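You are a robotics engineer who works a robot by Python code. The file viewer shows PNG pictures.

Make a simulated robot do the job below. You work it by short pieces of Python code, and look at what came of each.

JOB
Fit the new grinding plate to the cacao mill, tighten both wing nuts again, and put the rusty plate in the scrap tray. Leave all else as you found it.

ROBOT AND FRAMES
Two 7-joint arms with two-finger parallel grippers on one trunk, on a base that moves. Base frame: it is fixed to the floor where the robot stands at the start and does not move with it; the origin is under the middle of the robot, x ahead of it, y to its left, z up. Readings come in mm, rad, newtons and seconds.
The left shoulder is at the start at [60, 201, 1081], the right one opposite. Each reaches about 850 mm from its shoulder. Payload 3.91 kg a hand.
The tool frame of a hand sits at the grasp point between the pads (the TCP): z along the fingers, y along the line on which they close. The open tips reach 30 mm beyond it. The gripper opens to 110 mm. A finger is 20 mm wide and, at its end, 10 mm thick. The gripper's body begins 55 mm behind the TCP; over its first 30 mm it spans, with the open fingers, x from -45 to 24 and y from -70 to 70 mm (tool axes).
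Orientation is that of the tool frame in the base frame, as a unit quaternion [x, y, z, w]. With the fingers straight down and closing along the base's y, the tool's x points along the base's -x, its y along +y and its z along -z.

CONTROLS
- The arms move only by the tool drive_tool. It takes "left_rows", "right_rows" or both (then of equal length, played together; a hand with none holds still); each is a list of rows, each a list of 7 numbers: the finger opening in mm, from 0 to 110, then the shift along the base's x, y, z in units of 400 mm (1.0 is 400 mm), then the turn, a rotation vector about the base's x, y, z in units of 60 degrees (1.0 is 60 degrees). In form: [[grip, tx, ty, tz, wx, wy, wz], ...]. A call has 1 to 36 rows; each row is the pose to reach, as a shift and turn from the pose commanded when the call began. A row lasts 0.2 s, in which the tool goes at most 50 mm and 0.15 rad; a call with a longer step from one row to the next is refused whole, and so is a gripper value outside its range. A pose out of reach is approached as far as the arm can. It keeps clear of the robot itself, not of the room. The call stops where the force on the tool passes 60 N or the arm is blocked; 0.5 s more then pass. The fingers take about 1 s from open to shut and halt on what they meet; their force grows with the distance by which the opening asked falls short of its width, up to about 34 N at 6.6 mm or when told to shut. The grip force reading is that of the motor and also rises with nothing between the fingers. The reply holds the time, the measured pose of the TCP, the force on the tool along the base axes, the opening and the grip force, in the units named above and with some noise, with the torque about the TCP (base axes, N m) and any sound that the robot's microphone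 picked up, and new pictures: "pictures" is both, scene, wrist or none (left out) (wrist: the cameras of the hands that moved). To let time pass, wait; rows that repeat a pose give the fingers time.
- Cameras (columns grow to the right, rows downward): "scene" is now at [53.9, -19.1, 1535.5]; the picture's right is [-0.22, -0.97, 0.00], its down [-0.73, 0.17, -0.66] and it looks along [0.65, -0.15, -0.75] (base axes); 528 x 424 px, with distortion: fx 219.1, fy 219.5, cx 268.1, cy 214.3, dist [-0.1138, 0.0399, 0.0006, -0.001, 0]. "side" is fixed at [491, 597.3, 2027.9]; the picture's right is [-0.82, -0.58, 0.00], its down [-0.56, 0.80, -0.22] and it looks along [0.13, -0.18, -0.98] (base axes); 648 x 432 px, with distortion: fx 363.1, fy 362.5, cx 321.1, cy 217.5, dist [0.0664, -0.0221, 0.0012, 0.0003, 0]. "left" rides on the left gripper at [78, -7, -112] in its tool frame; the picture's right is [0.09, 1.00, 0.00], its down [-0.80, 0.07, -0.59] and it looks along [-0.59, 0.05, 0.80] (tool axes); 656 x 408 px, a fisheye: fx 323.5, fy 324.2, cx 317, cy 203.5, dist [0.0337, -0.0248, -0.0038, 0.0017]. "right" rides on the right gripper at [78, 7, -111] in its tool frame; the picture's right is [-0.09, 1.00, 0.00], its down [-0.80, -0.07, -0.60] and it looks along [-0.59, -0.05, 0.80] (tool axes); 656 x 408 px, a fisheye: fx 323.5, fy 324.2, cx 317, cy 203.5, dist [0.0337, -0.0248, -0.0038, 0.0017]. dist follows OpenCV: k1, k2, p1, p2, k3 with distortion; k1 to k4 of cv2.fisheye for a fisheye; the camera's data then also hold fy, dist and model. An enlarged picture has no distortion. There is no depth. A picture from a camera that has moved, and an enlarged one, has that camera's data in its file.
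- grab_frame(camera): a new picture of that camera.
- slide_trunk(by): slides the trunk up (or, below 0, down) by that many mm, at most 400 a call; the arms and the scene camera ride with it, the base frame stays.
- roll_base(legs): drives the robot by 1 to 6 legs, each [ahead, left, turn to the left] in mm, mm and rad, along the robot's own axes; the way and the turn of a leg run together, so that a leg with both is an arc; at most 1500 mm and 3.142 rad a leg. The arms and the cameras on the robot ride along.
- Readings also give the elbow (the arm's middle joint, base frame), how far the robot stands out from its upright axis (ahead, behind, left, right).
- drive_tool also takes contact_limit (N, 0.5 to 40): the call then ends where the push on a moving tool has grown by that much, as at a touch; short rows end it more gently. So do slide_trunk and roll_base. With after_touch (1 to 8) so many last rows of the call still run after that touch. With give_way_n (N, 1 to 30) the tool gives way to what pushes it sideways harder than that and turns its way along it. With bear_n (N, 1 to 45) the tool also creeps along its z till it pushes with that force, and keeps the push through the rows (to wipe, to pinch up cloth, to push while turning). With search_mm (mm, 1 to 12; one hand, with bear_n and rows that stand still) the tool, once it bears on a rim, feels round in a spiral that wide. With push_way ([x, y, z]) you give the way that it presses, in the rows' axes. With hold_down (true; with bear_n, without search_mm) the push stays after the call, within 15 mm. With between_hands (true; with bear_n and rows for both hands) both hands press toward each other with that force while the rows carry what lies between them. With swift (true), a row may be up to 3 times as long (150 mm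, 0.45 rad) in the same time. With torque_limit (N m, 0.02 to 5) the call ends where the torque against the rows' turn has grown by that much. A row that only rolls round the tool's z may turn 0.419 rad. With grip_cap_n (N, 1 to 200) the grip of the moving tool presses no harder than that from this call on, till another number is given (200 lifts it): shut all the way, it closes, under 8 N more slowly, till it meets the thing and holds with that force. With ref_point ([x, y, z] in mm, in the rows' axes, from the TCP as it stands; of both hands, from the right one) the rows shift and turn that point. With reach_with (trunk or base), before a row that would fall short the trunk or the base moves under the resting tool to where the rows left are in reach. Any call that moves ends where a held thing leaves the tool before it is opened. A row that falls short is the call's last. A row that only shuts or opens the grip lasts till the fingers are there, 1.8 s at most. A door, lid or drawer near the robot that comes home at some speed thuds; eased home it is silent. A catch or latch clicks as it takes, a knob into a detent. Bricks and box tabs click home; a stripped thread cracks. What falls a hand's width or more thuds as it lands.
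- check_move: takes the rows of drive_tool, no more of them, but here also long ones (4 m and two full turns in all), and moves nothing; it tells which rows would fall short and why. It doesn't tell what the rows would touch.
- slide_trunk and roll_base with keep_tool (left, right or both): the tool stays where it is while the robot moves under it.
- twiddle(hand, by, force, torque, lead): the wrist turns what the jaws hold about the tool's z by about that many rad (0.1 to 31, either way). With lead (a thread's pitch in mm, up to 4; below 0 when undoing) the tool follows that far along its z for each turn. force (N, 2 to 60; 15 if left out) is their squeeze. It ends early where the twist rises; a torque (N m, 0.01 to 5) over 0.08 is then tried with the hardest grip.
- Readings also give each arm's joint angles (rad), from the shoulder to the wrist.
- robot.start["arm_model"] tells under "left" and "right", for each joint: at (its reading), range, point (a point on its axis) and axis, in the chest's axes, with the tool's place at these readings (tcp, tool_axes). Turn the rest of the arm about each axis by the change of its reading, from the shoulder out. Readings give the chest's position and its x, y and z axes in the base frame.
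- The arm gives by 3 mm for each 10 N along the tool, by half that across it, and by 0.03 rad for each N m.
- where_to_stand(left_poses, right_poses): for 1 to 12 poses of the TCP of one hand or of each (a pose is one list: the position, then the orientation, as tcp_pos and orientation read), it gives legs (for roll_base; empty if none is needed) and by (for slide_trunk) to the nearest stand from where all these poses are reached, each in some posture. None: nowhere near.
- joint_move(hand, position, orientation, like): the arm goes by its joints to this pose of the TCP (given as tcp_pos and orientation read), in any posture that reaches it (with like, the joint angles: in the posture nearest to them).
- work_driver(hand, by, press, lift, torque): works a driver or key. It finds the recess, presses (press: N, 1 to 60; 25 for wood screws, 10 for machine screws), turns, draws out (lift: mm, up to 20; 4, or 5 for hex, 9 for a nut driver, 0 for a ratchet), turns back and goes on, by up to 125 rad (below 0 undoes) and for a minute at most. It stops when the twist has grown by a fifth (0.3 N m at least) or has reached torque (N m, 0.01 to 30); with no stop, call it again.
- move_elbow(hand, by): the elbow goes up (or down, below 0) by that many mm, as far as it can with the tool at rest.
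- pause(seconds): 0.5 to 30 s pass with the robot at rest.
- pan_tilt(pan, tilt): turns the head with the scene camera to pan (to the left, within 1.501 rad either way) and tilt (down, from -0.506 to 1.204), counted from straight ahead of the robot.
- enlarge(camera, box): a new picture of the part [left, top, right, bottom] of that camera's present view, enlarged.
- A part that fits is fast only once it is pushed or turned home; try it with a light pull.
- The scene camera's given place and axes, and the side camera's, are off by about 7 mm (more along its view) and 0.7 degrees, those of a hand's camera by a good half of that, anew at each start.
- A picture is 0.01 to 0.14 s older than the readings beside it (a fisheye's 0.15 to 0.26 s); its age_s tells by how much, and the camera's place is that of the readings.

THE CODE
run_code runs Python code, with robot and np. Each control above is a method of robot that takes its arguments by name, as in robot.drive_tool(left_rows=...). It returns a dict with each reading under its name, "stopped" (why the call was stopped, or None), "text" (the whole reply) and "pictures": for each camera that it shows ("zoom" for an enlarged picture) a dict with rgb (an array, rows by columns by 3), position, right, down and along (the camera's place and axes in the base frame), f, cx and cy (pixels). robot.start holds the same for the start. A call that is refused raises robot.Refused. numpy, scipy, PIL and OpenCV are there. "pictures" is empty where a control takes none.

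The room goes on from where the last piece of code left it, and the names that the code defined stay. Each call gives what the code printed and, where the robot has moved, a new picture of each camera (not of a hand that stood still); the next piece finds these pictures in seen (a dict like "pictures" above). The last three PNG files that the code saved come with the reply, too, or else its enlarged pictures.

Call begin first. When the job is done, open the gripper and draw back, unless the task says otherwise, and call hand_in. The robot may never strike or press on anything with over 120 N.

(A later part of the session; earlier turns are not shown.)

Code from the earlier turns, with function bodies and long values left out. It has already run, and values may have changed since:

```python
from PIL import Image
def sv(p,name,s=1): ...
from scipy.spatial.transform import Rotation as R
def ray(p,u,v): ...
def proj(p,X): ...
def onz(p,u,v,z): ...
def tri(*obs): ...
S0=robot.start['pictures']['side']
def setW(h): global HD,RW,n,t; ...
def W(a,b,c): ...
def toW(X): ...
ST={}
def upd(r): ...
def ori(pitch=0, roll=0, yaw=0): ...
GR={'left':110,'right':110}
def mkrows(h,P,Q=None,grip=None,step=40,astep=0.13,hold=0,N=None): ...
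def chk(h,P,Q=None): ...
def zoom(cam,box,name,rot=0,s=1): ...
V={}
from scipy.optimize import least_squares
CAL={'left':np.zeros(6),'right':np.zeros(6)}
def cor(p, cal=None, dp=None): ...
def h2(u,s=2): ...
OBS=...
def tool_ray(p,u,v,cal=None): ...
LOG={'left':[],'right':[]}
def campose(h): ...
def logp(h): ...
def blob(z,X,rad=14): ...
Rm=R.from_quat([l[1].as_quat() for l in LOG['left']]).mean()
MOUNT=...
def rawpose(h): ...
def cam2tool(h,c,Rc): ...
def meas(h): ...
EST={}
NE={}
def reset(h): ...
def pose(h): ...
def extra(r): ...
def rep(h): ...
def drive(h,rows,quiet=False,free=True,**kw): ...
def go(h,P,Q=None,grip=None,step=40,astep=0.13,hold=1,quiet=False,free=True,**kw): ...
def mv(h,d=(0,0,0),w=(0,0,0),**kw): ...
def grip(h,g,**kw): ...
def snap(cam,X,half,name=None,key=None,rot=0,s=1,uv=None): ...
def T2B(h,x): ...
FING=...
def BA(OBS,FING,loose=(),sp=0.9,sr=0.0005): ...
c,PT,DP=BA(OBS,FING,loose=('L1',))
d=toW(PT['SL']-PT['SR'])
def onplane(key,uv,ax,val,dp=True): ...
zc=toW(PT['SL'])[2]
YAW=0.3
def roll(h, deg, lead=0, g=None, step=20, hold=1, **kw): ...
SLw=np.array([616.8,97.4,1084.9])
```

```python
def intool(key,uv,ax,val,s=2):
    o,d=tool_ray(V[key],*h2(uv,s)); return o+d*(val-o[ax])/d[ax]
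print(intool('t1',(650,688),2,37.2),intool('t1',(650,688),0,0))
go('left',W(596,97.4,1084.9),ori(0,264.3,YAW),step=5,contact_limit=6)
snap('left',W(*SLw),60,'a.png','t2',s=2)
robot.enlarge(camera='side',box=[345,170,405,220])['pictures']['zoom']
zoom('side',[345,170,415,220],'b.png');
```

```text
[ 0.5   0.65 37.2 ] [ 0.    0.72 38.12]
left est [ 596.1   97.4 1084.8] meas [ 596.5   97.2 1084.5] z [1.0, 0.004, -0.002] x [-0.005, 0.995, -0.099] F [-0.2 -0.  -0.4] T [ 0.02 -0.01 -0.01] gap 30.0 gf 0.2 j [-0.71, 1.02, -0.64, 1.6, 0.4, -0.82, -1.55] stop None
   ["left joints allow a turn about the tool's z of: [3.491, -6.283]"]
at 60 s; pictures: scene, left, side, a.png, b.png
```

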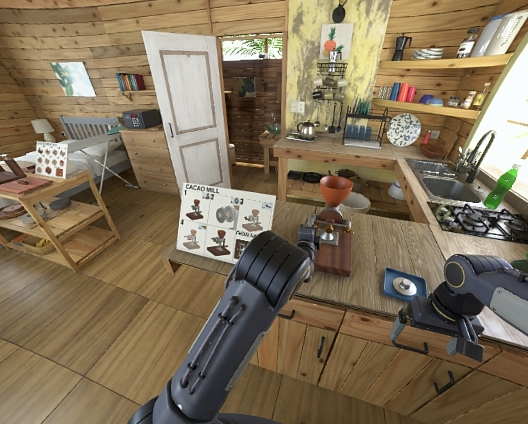

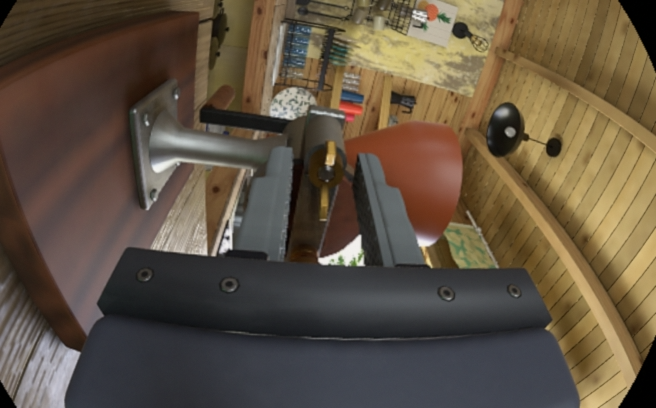

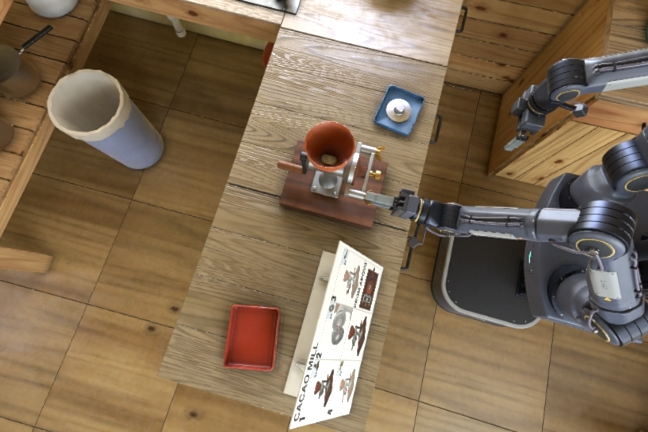

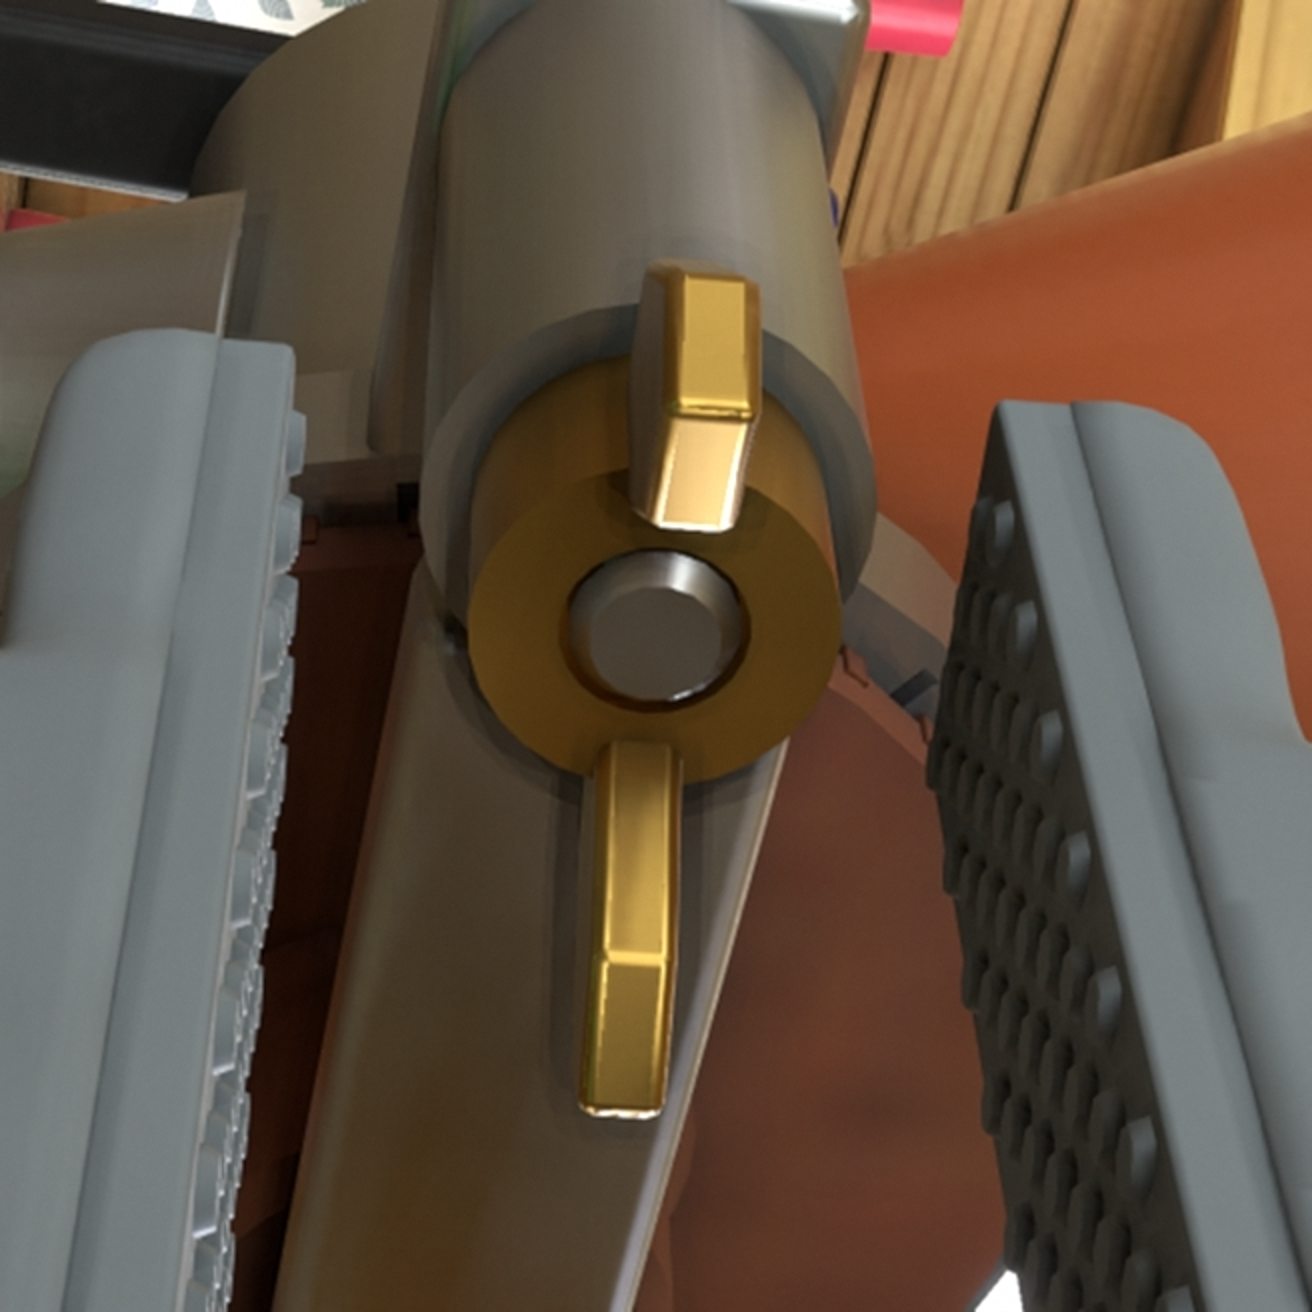

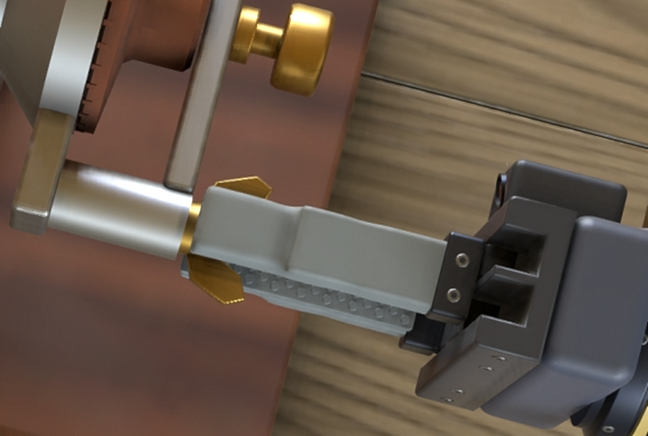

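```python
print(intool('t2',(655,642),2,20.7),intool('t2',(655,642),0,0))
mv('left',(0,0,0.6),free=False,quiet=True)
grip('left',0)
for i in range(8):
    roll('left',-3,free=False,hold=2,quiet=True); print(toW(ST['left_wrist_torque']),toW(ST['left_wrist_force']).round(1),ST['left_finger_gap'],ST['stopped'])
snap('left',W(*SLw),60,'a.png','t3',s=1.5);
```

```text
[ 1.32  0.91 20.7 ] [ 0.    1.1  22.88]
left est [ 596.1   97.4 1085.4] meas [ 596.1   97.3 1085.3] z [1.0, 0.012, -0.001] x [-0.012, 0.995, -0.099] F [-0.7 -0.4  2.1] T [-0.01 -0.04  0.04] gap 15.8 gf 33.9 j [-0.72, 1.02, -0.64, 1.6, 0.42, -0.81, -1.56] stop None
   ["left joints allow a turn about the tool's z of: [3.491, -6.283]"]
[0.05 0.01 0.02] [1.  0.8 0.7] 15.8 None
[ 0.01 -0.01 -0.02] [ 1.4 -1.8 -1. ] 15.8 None
[ 0.04 -0.07  0.  ] [-0.1 -1.4 -0.3] 15.8 None
[0.03 0.01 0.01] [1.  0.8 0.2] 15.8 None
[0.03 0.04 0.  ] [ 0.   0.  -0.1] 15.8 None
[-0.01 -0.05  0.01] [ 0.2  0.5 -0.4] 15.8 None
[ 0.01 -0.08  0.03] [3.4 0.9 0.5] 15.8 None
[-0.02  0.03 -0.01] [-0.3 -0.5 -0.7] 15.8 None
at 67 s; pictures: scene, left, side, a.png
```

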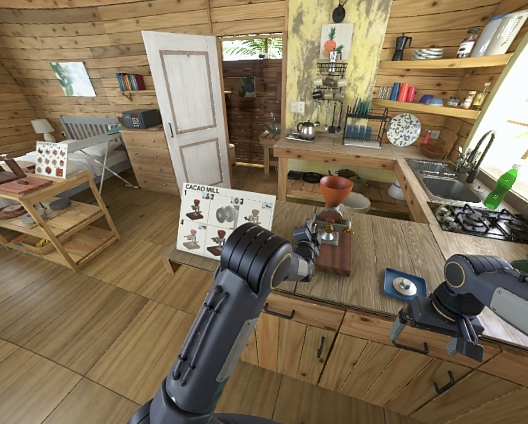

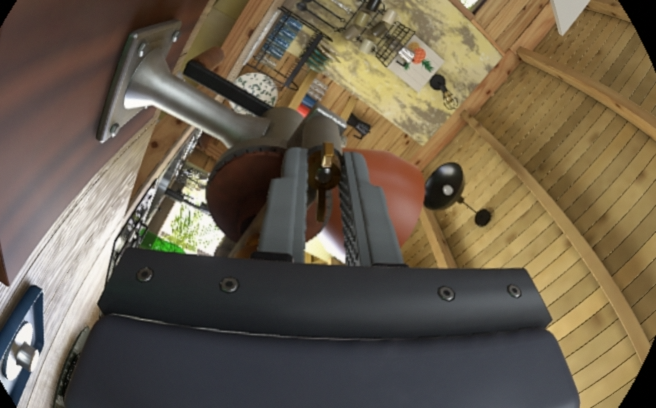

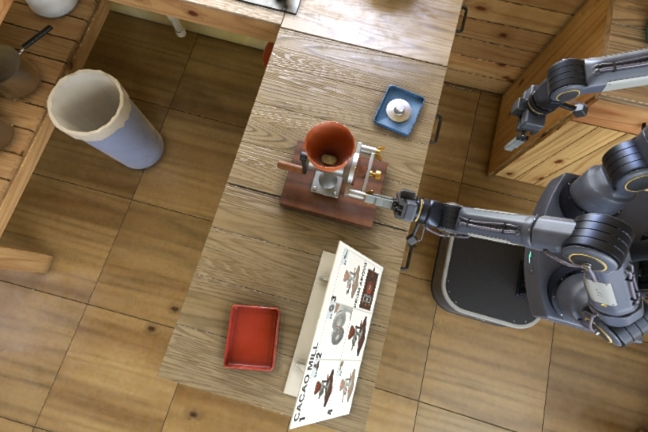

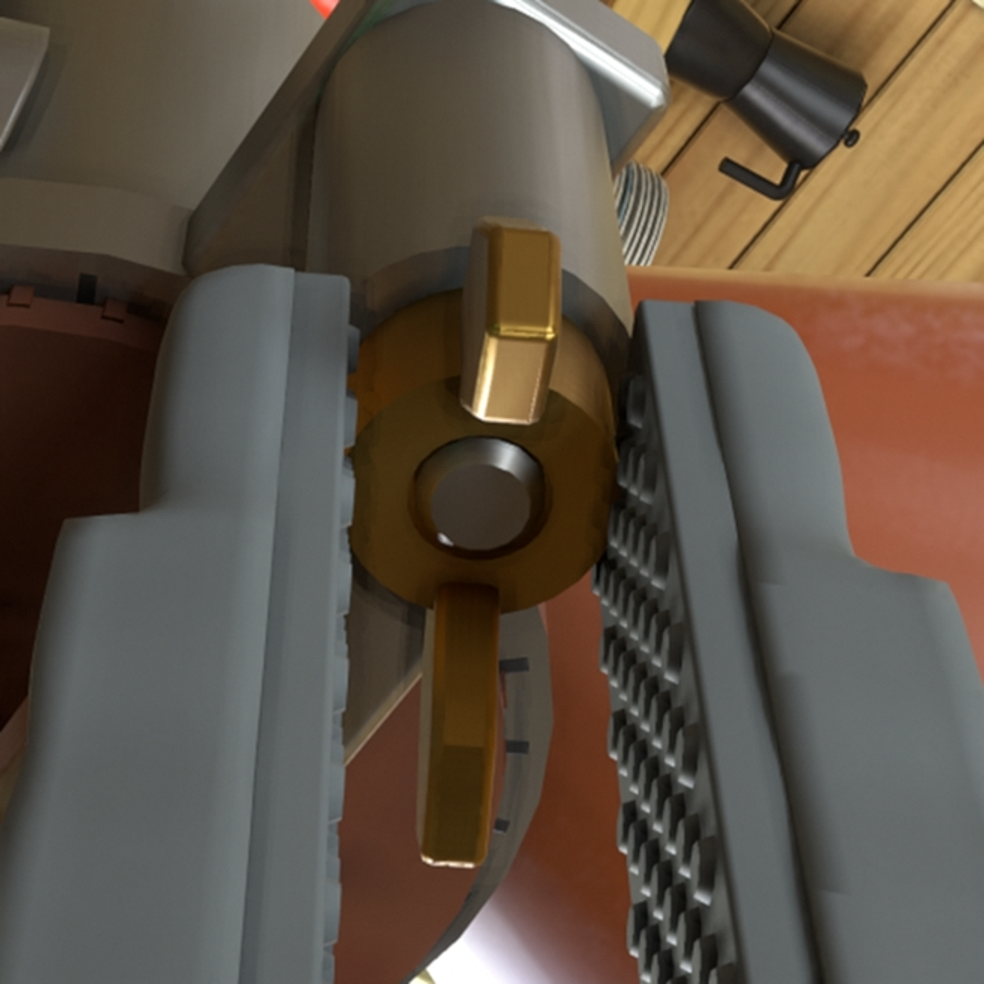

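```python
for i in range(3):
    roll('left',-52,lead=1.25,step=13,free=False,hold=3)
snap('left',W(*SLw),60,'a.png','t4',s=1.5);
```

```text
left est [ 595.9   97.4 1085.4] meas [ 595.3   97.7 1084.7] z [1.0, 0.004, -0.006] x [-0.006, 0.142, -0.99] F [ 1.  -1.6 -0.1] T [-0.02  0.04  0.  ] gap 15.8 gf 34.0 j [-0.41, 0.91, -0.17, 1.61, 0.38, -0.92, -0.58] stop None
   ["left joints allow a turn about the tool's z of: [4.887, -5.411]"]
left est [ 595.7   97.4 1085.4] meas [ 595.7   96.7 1084.5] z [1.0, -0.002, -0.009] x [-0.008, -0.696, -0.718] F [ 1.1 -2.7 -0.1] T [ 0.01  0.03 -0.02] gap 15.8 gf 34.2 j [-0.2, 0.9, 0.13, 1.61, 0.33, -0.98, 0.13] stop None
   ["left joints allow a turn about the tool's z of: [5.76, -4.538]"]
left est [ 595.5   97.4 1085.4] meas [ 595.3   96.9 1085.9] z [1.0, -0.002, -0.005] x [-0.001, -0.994, 0.107] F [ 1.7 -3.4  0.6] T [ 0.08 -0.01 -0.1 ] gap 15.8 gf 33.9 j [0.01, 0.95, 0.44, 1.61, 0.27, -1.04, 0.83] stop None
   ["left joints allow a turn about the tool's z of: [6.283, -3.665]"]
at 72 s; pictures: scene, left, side, a.png
```

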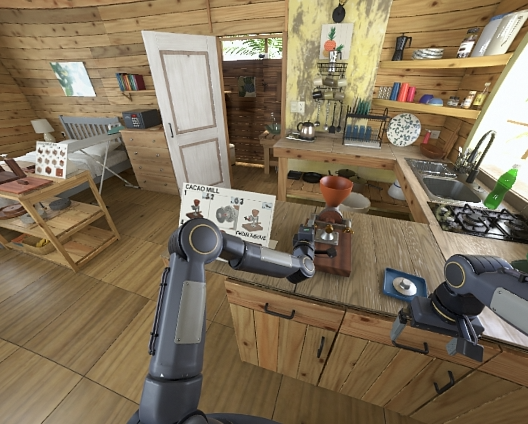

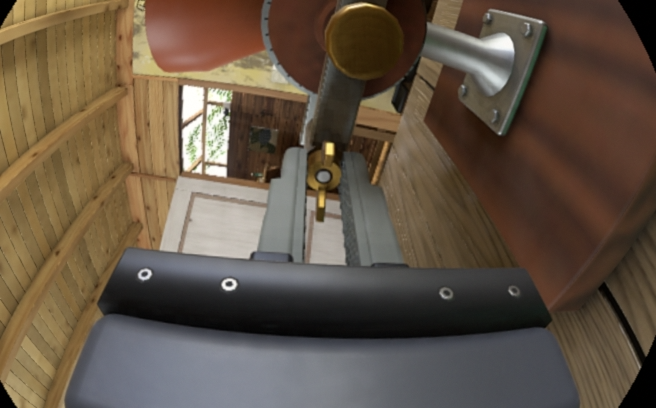

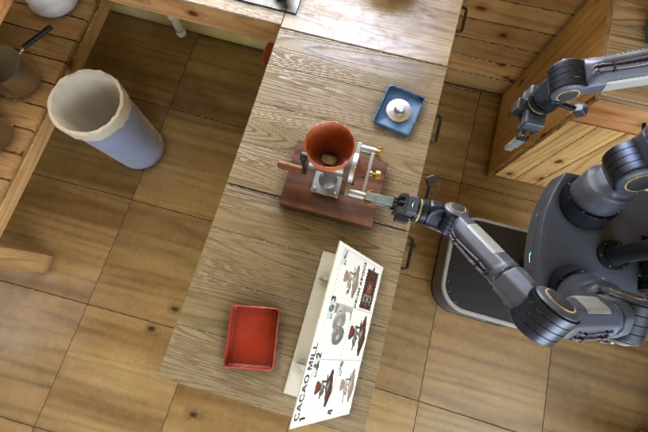

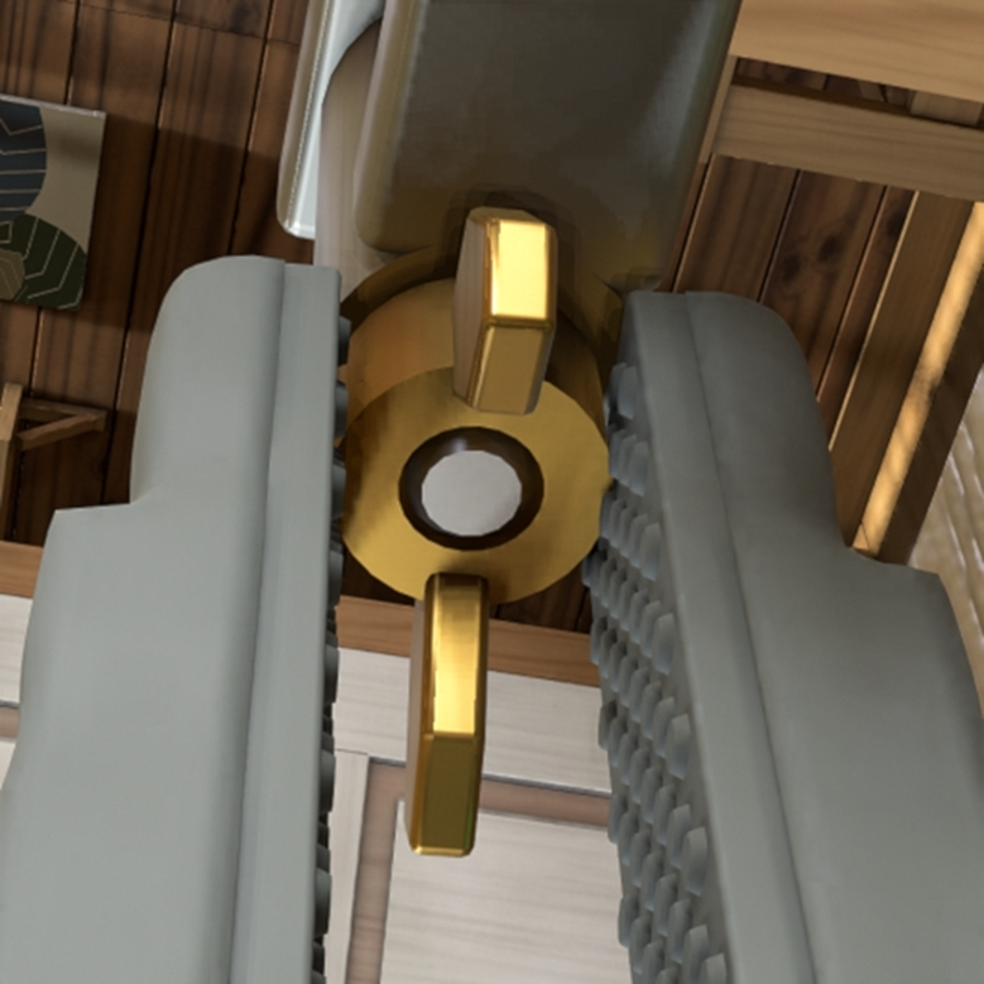

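```python
def F(h): return toW(ST[h+'_wrist_force'])
def Tq(h): return toW(ST[h+'_wrist_torque'])
def pulltest(h,d=2.0):
    f0=F(h)[0]
    p,q=pose(h); a=q.apply([0,0,1.])
    drive(h,[[GR[h],*(-a*d/400),0,0,0]]*5,quiet=True,free=False); f1=F(h)[0]
    held=f1>2.5
    if held: drive(h,[[GR[h],*(a*d/400),0,0,0]]*2,quiet=True,free=False)
    return held,f0,f1
def undo_stroke(h,lead=1.25):
    grip(h,54,quiet=True)
    roll(h,180,step=18,free=False,quiet=True)
    grip(h,0,quiet=True); fa=F(h); g=ST[h+'_finger_gap']
    roll(h,-180,lead=lead,step=15,free=False,hold=3,quiet=True); fb=F(h); tq=Tq(h)
    held,f0,f1=pulltest(h)
    print('gap',g,'F grip',fa.round(1),'F end',fb.round(1),'T',tq,'pull',round(f1,1),held,'est',toW(pose(h)[0]).round(1),ST['stopped'])
    return held
mv('left',(0,-0.25,0),free=False,quiet=True)
print(pulltest('left'))
NS=1
for i in range(3):
    h_=undo_stroke('left'); NS+=1
    if not h_: break
snap('left',W(*SLw),60,'a.png','t4',s=1.5); zoom('side',[345,170,415,220],'b.png');
```

```text
(np.True_, np.float64(0.5184088476194557), np.float64(8.163415084450236))
gap 16.0 F grip [1.3 0.3 2.2] F end [-0.2 -5.2  0.3] T [ 0.01  0.04 -0.06] pull 7.2 True est [ 594.9   97.1 1085.4] None
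gap 15.6 F grip [0.6 0.5 3.8] F end [ 1.  -4.6  0.2] T [ 0.05  0.01 -0.13] pull 6.7 True est [ 594.3   97.1 1085.4] None
gap 15.4 F grip [-1.7  1.6  3. ] F end [ 0.7 -3.9  2.2] T [ 0.05  0.06 -0.15] pull 3.0 True est [ 593.7   97.1 1085.4] None
at 106 s; pictures: scene, side, a.png, b.png
```

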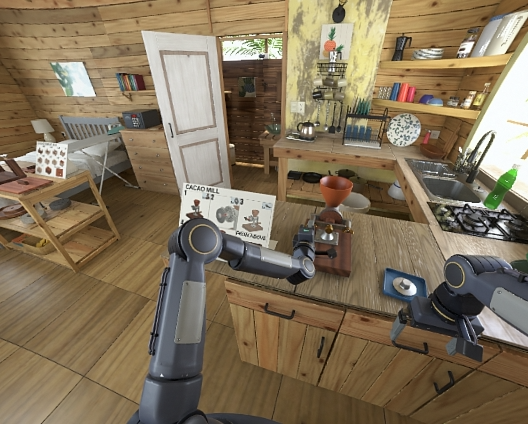

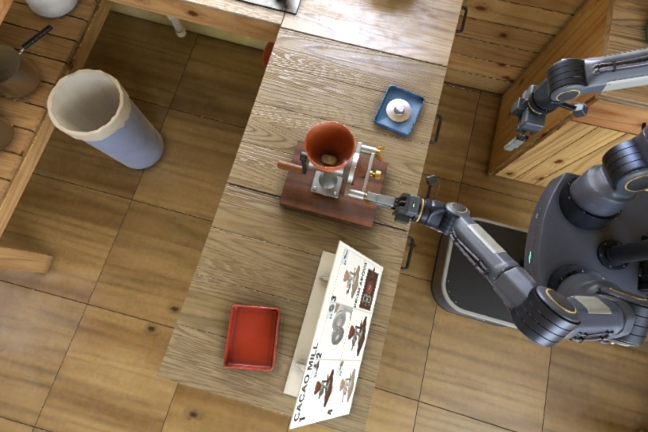

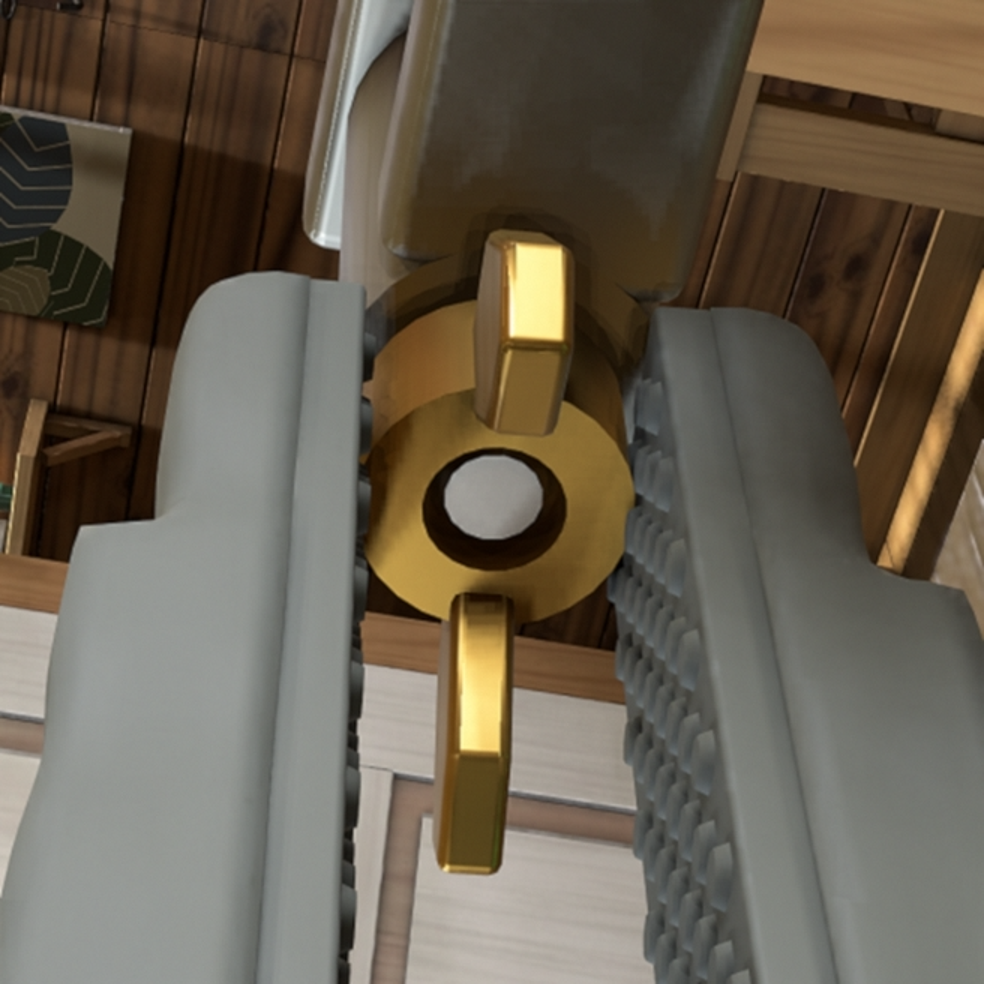

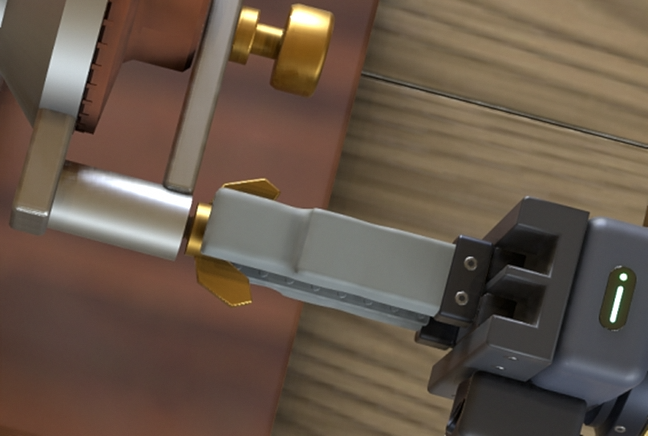

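```python
mv('left',(0,-0.4,0.2),free=False,hold=4)
print(pulltest('left',3.0)); rep('left')
snap('left',W(*SLw),60,'a.png','t4',s=1.5); zoom('side',[345,170,415,220],'b.png');
```

```text
left est [ 593.7   96.7 1085.6] meas [ 591.9   95.  1085. ] z [1.0, -0.004, -0.004] x [-0.004, -0.994, 0.11] F [ 0.7 -4.   2.2] T [ 0.02  0.06 -0.14] gap 15.4 gf 34.1 j [0.01, 0.95, 0.44, 1.62, 0.27, -1.05, 0.83] stop None
   ["left joints allow a turn about the tool's z of: [6.283, -3.665]"]
(np.True_, np.float64(0.690520828337458), np.float64(8.713758841654753))
left est [ 593.7   96.7 1085.6] meas [ 591.9   95.  1085. ] z [1.0, -0.004, -0.004] x [-0.004, -0.994, 0.11] F [ 1.6 -3.8  1.7] T [-0.01  0.   -0.14] gap 15.4 gf 33.8 j [0.01, 0.95, 0.44, 1.62, 0.27, -1.05, 0.83] stop None
at 108 s; pictures: scene, side, a.png, b.png
```

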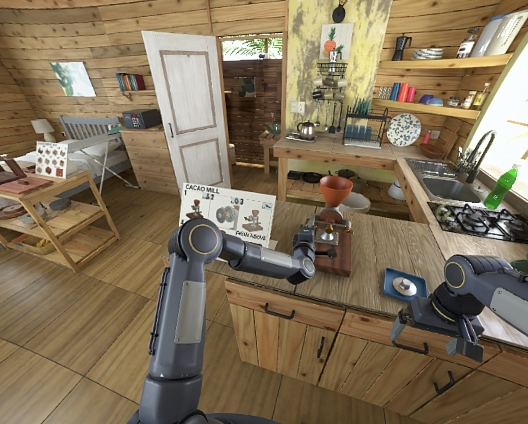

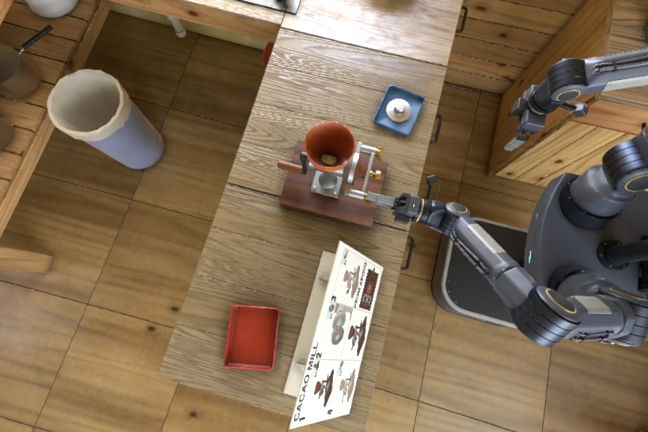

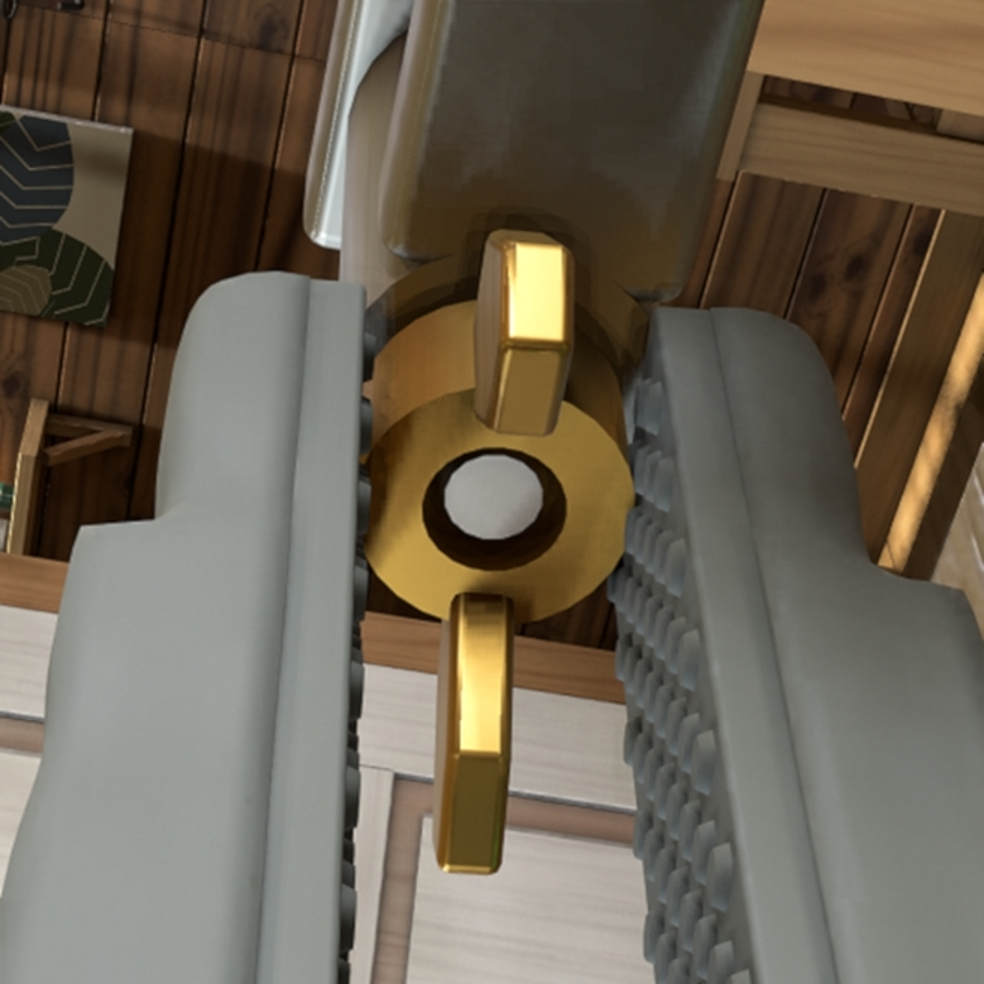

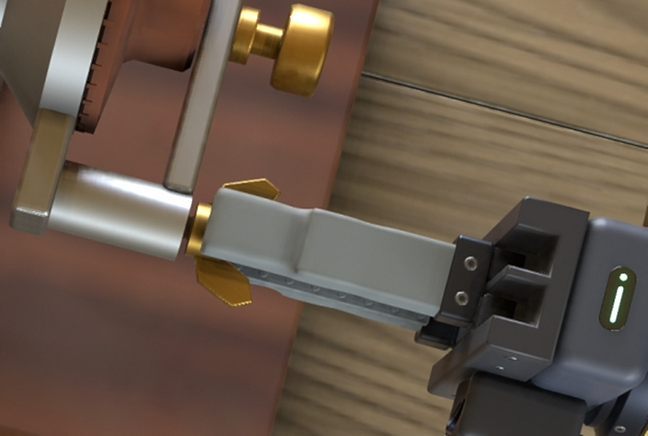

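```python
def pulltest(h,d=3.0):
    f0=F(h)[0]
    p,q=pose(h); a=q.apply([0,0,1.])
    drive(h,[[GR[h],*(-a*d/400),0,0,0]]*6,quiet=True,free=False); f1=F(h)[0]
    held=bool(f1>4)
    if held: drive(h,[[GR[h],*(a*d/400),0,0,0]]*2,quiet=True,free=False)
    return held,f0,f1
for i in range(7):
    h_=undo_stroke('left'); NS+=1
    if not h_: break
print(NS)
snap('left',W(*SLw),60,'a.png','t4',s=1.5); zoom('side',[345,170,415,220],'b.png');
```

```text
gap 15.8 F grip [ 0.3 -0.1 -0.3] F end [2.3 0.7 1. ] T [ 0.    0.06 -0.04] pull 9.0 True est [ 593.    96.7 1085.6] None
gap 15.8 F grip [-1.3 -2.   0. ] F end [-4.4 -2.1  2.2] T [ 0.02  0.02 -0.04] pull 6.2 True est [ 592.4   96.7 1085.6] None
gap 16.0 F grip [ 0.6 -1.4 -0.1] F end [ 4.  -2.  -0.2] T [ 0.02 -0.05  0.01] pull 10.6 True est [ 591.8   96.7 1085.6] None
gap 15.8 F grip [-0.3  1.1  2.1] F end [-1.7 -2.5  2. ] T [-0.02 -0.   -0.06] pull 0.3 False est [ 588.2   96.7 1085.6] None
8
at 151 s; pictures: scene, left, side, a.png, b.png
```

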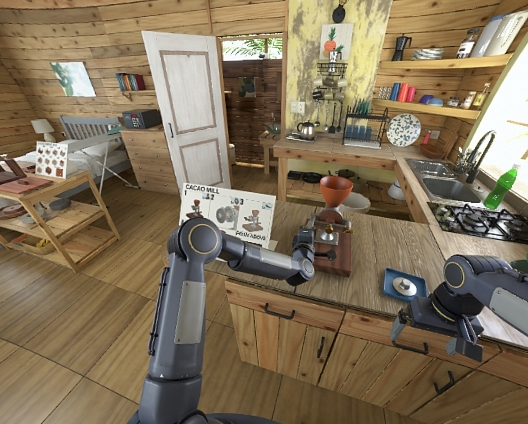

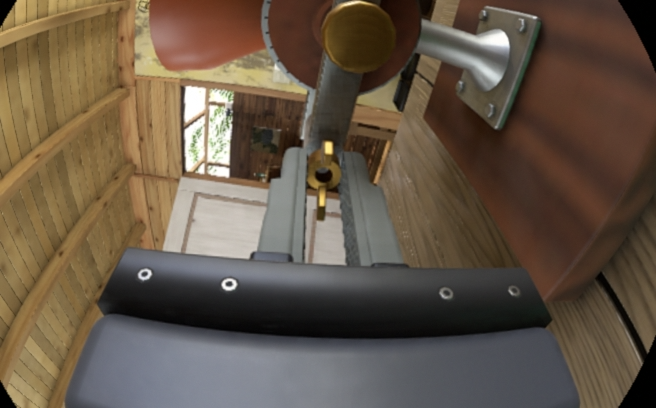

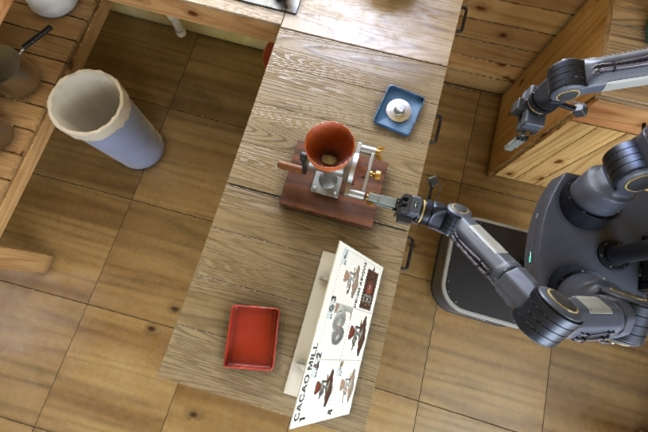

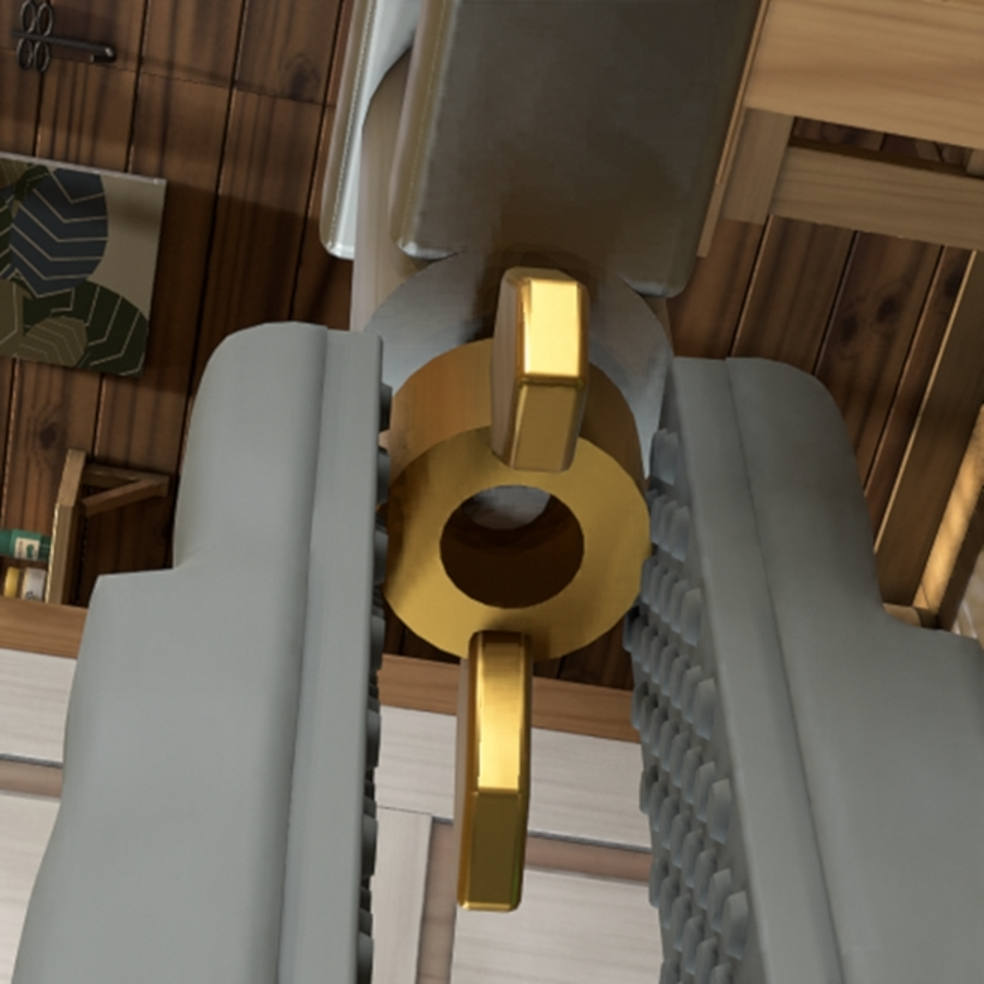

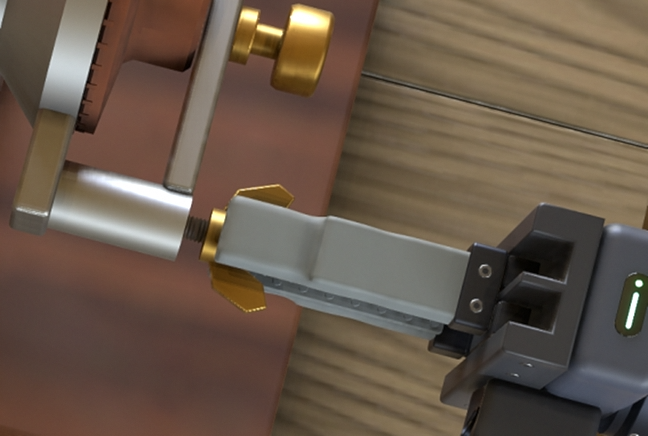

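```python
print(toW(pose('left')[0])); OFFL=(pose('left')[0].copy(),pose('left')[1])
mv('left',(-8,0,0),step=2,free=False,hold=3)
snap('left',T2B('left',[0,0,30]),55,'a.png','nutL_ref',s=1.5)
mv('left',(-50,0,0),step=20)
def tv(*obs): 
    X,e=tri(*[(cor(V[k],None,DP.get(k)),*h2(uv)) for k,uv in obs]); return toW(X),e
print('board back L',tv(('L4',(303,888)),('L6',(344,308))),'R',tv(('L4',(955,927)),('L6',(1000,362))))
for uv in [(193,1195),(1066,1240)]: print(onplane('L6',uv,2,928))
for uv in [(220,1237),(1020,1275)]: print(onplane('L6',uv,2,898),onplane('L6',uv,2,888))
for uv in [(456,30),(432,140),(411,225),(367,420),(283,28),(160,376),(252,337),(399,110),(383,267),(335,253)]:
    print(uv,toW(onz(S0,*uv,890)))
print(toW(tri((S0,379,174.5),(robot.start['pictures']['side'],379,174.6))[0]) if 0 else '', toW(onz(S0,381,175,1085)))
```

```text
[ 588.17   96.68 1085.64]
left est [ 580.2   96.7 1085.6] meas [ 579.6   96.4 1085.6] z [1.0, -0.001, -0.004] x [-0.0, -0.995, 0.096] F [-0.2  0.2 -0.5] T [-0.   -0.01  0.  ] gap 15.8 gf 34.1 j [0.01, 0.93, 0.43, 1.67, 0.28, -1.08, 0.83] stop None
   ["left joints allow a turn about the tool's z of: [6.283, -3.665]"]
left est [ 529.8   96.7 1085.3] meas [ 527.6   96.9 1083.4] z [1.0, -0.002, -0.005] x [-0.001, -0.995, 0.097] F [-0.2 -0.2  0.2] T [ 0.01 -0.03  0.  ] gap 15.8 gf 33.9 j [0.01, 0.86, 0.45, 1.86, 0.3, -1.21, 0.87] stop None
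   ["left joints allow a turn about the tool's z of: [6.283, -3.665]"]
board back L (array([876.21, 141.11, 931.19]), [1.9, 1.9]) R (array([870.22, -75.07, 938.07]), [1.6, 1.6])
[577.33 141.07 928.  ]
[578.76 -79.14 928.  ]
[574.13 140.5  898.  ] [576.43 143.07 888.  ]
[576.1  -75.82 898.  ] [578.46 -78.88 888.  ]
(456, 30) [ 453.35 -637.02  890.  ]
(432, 140) [ 446.06 -206.4   890.  ]
(411, 225) [450.32  96.29 890.  ]
(367, 420) [453.73 676.2  890.  ]
(283, 28) [1049.28 -485.86  890.  ]
(160, 376) [1054.06  720.87  890.  ]
(252, 337) [833.5  553.64 890.  ]
(399, 110) [ 576.73 -284.94  890.  ]
(383, 267) [505.43 249.79 890.  ]
(335, 253) [660.19 247.52 890.  ]
 [ 595.31   32.87 1085.  ]
at 154 s; pictures: scene, left, side, a.png
```

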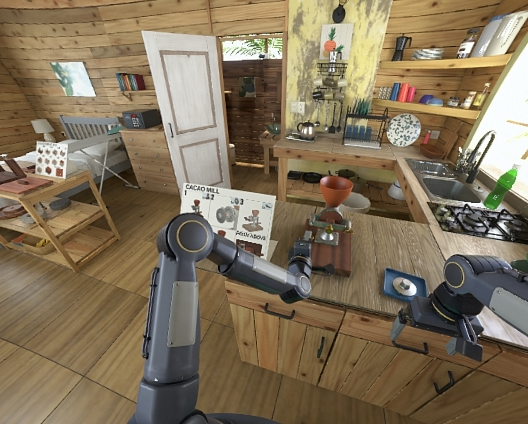

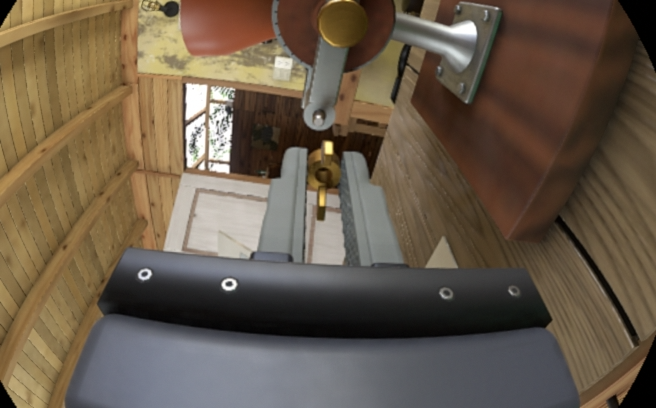

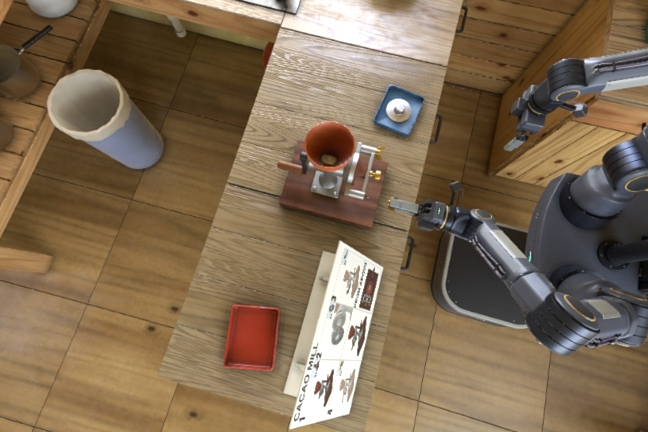

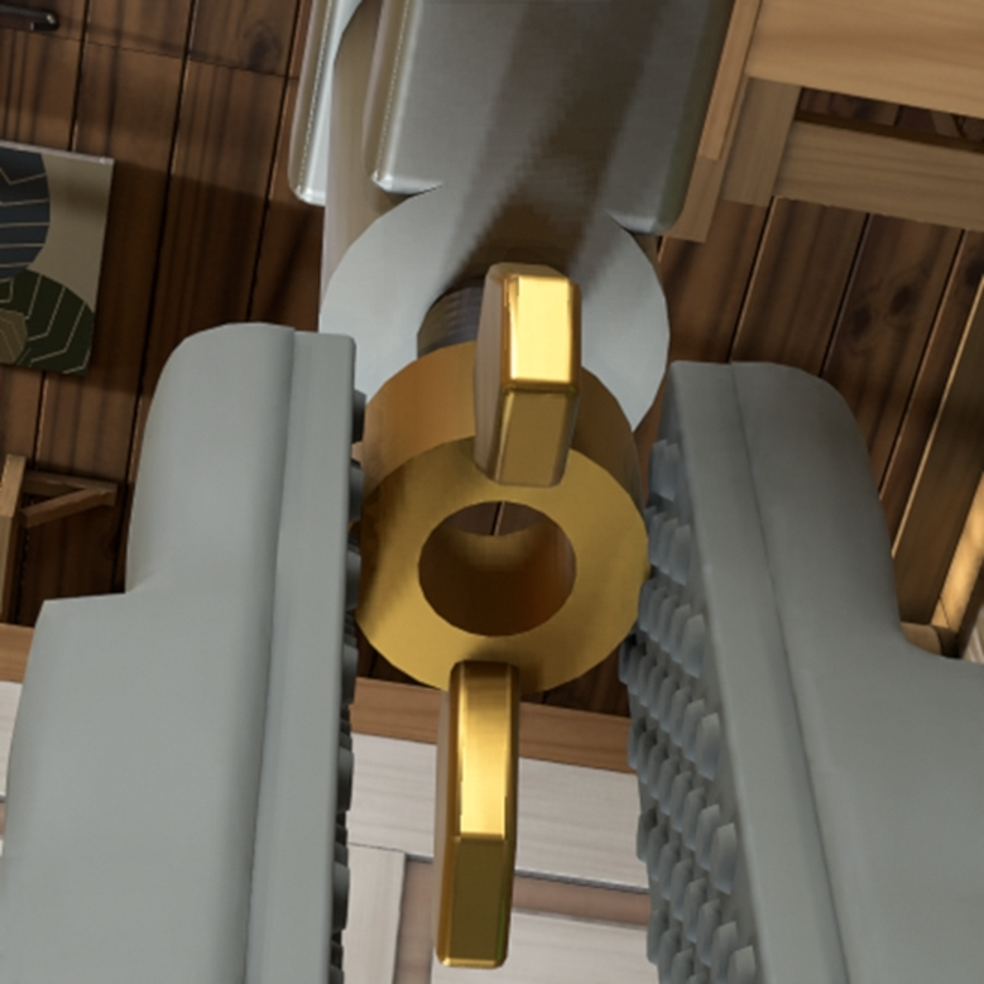

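```python
go('left',W(500,80,1085),ori(0,180),quiet=True)
chk('left',W(505,45,990),ori(90,180))
go('left',W(490,45,1020),ori(90,180),quiet=True)
go('left',W(505,45,950),ori(90,180))
snap('left',T2B('left',[0,0,40]),90,'a.png','t5',s=1.5);
```

```text
every row is in reach
  off by [-1.42  1.15 -3.76]
left est [504.3  45.6 948.1] meas [503.6  46.2 946.2] z [0.002, -0.001, -1.0] x [-1.0, -0.002, -0.002] F [-0.5 -0.9 -0.8] T [ 0.02 -0.02 -0.01] gap 15.8 gf 33.7 j [-0.17, 1.15, 0.42, 0.94, 2.4, -1.32, -2.49] stop None
   ["left joints allow a turn about the tool's z of: [0.524, -5.585]"]
at 161 s; pictures: scene, left, side, a.png
```

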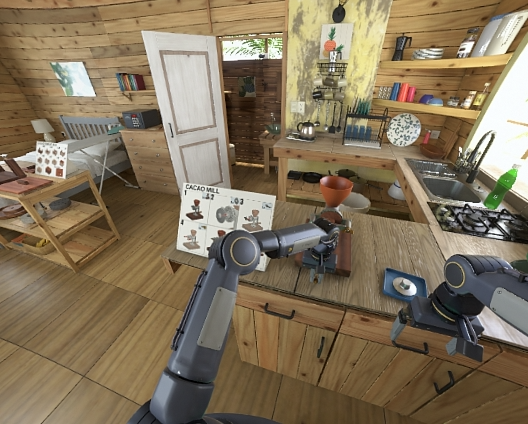

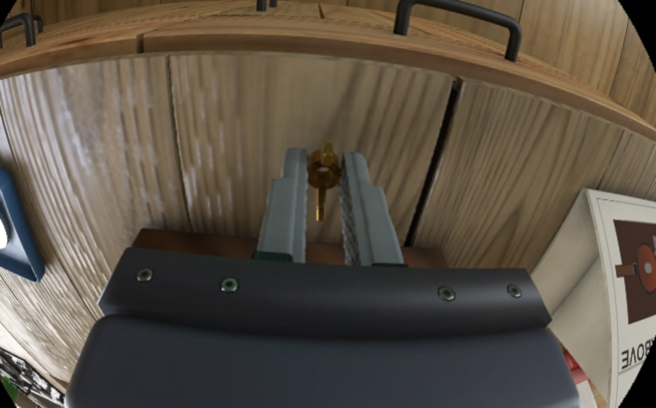

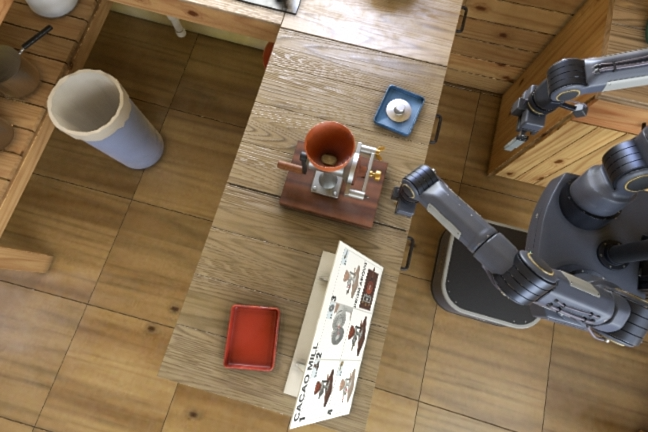

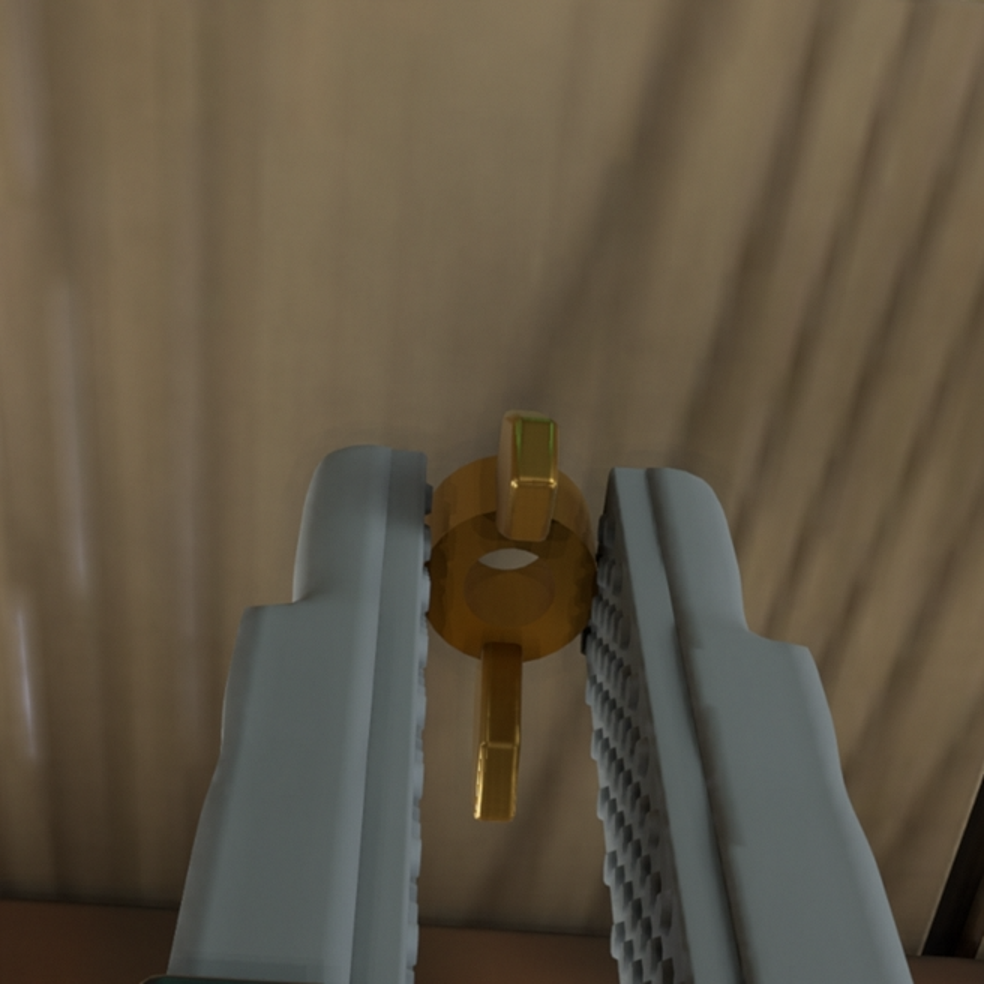

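```python
go('left',W(505,45,910),ori(90,180),step=1.5,contact_limit=3,free=False)
upd(robot.pause(seconds=0.6)); print(F('left'))
snap('left',T2B('left',[0,0,30]),55,'a.png','t5',s=1.5);
```

```text
left est [505.1  44.9 928.7] meas [505.1  44.9 928.7] z [0.001, -0.003, -1.0] x [-1.0, -0.001, -0.001] F [-0.8  0.6  1.1] T [-0.02  0.02 -0.01] gap 15.8 gf 33.6 j [-0.16, 1.18, 0.42, 0.95, 2.39, -1.29, -2.49] stop stopped in row 16 (left hand): the force on the tool changed by as much as was asked; the commanded pose now lies on the row's line, as far along as the tool got
   ["left joints allow a turn about the tool's z of: [0.524, -5.585]", "stopped in row 16 (left hand): the force on the tool changed by as much as was asked; the commanded pose now lies on the row's line, as far along as the tool got"]
[ 0.15 -0.16  0.1 ]
at 166 s; pictures: scene, left, side, a.png
```

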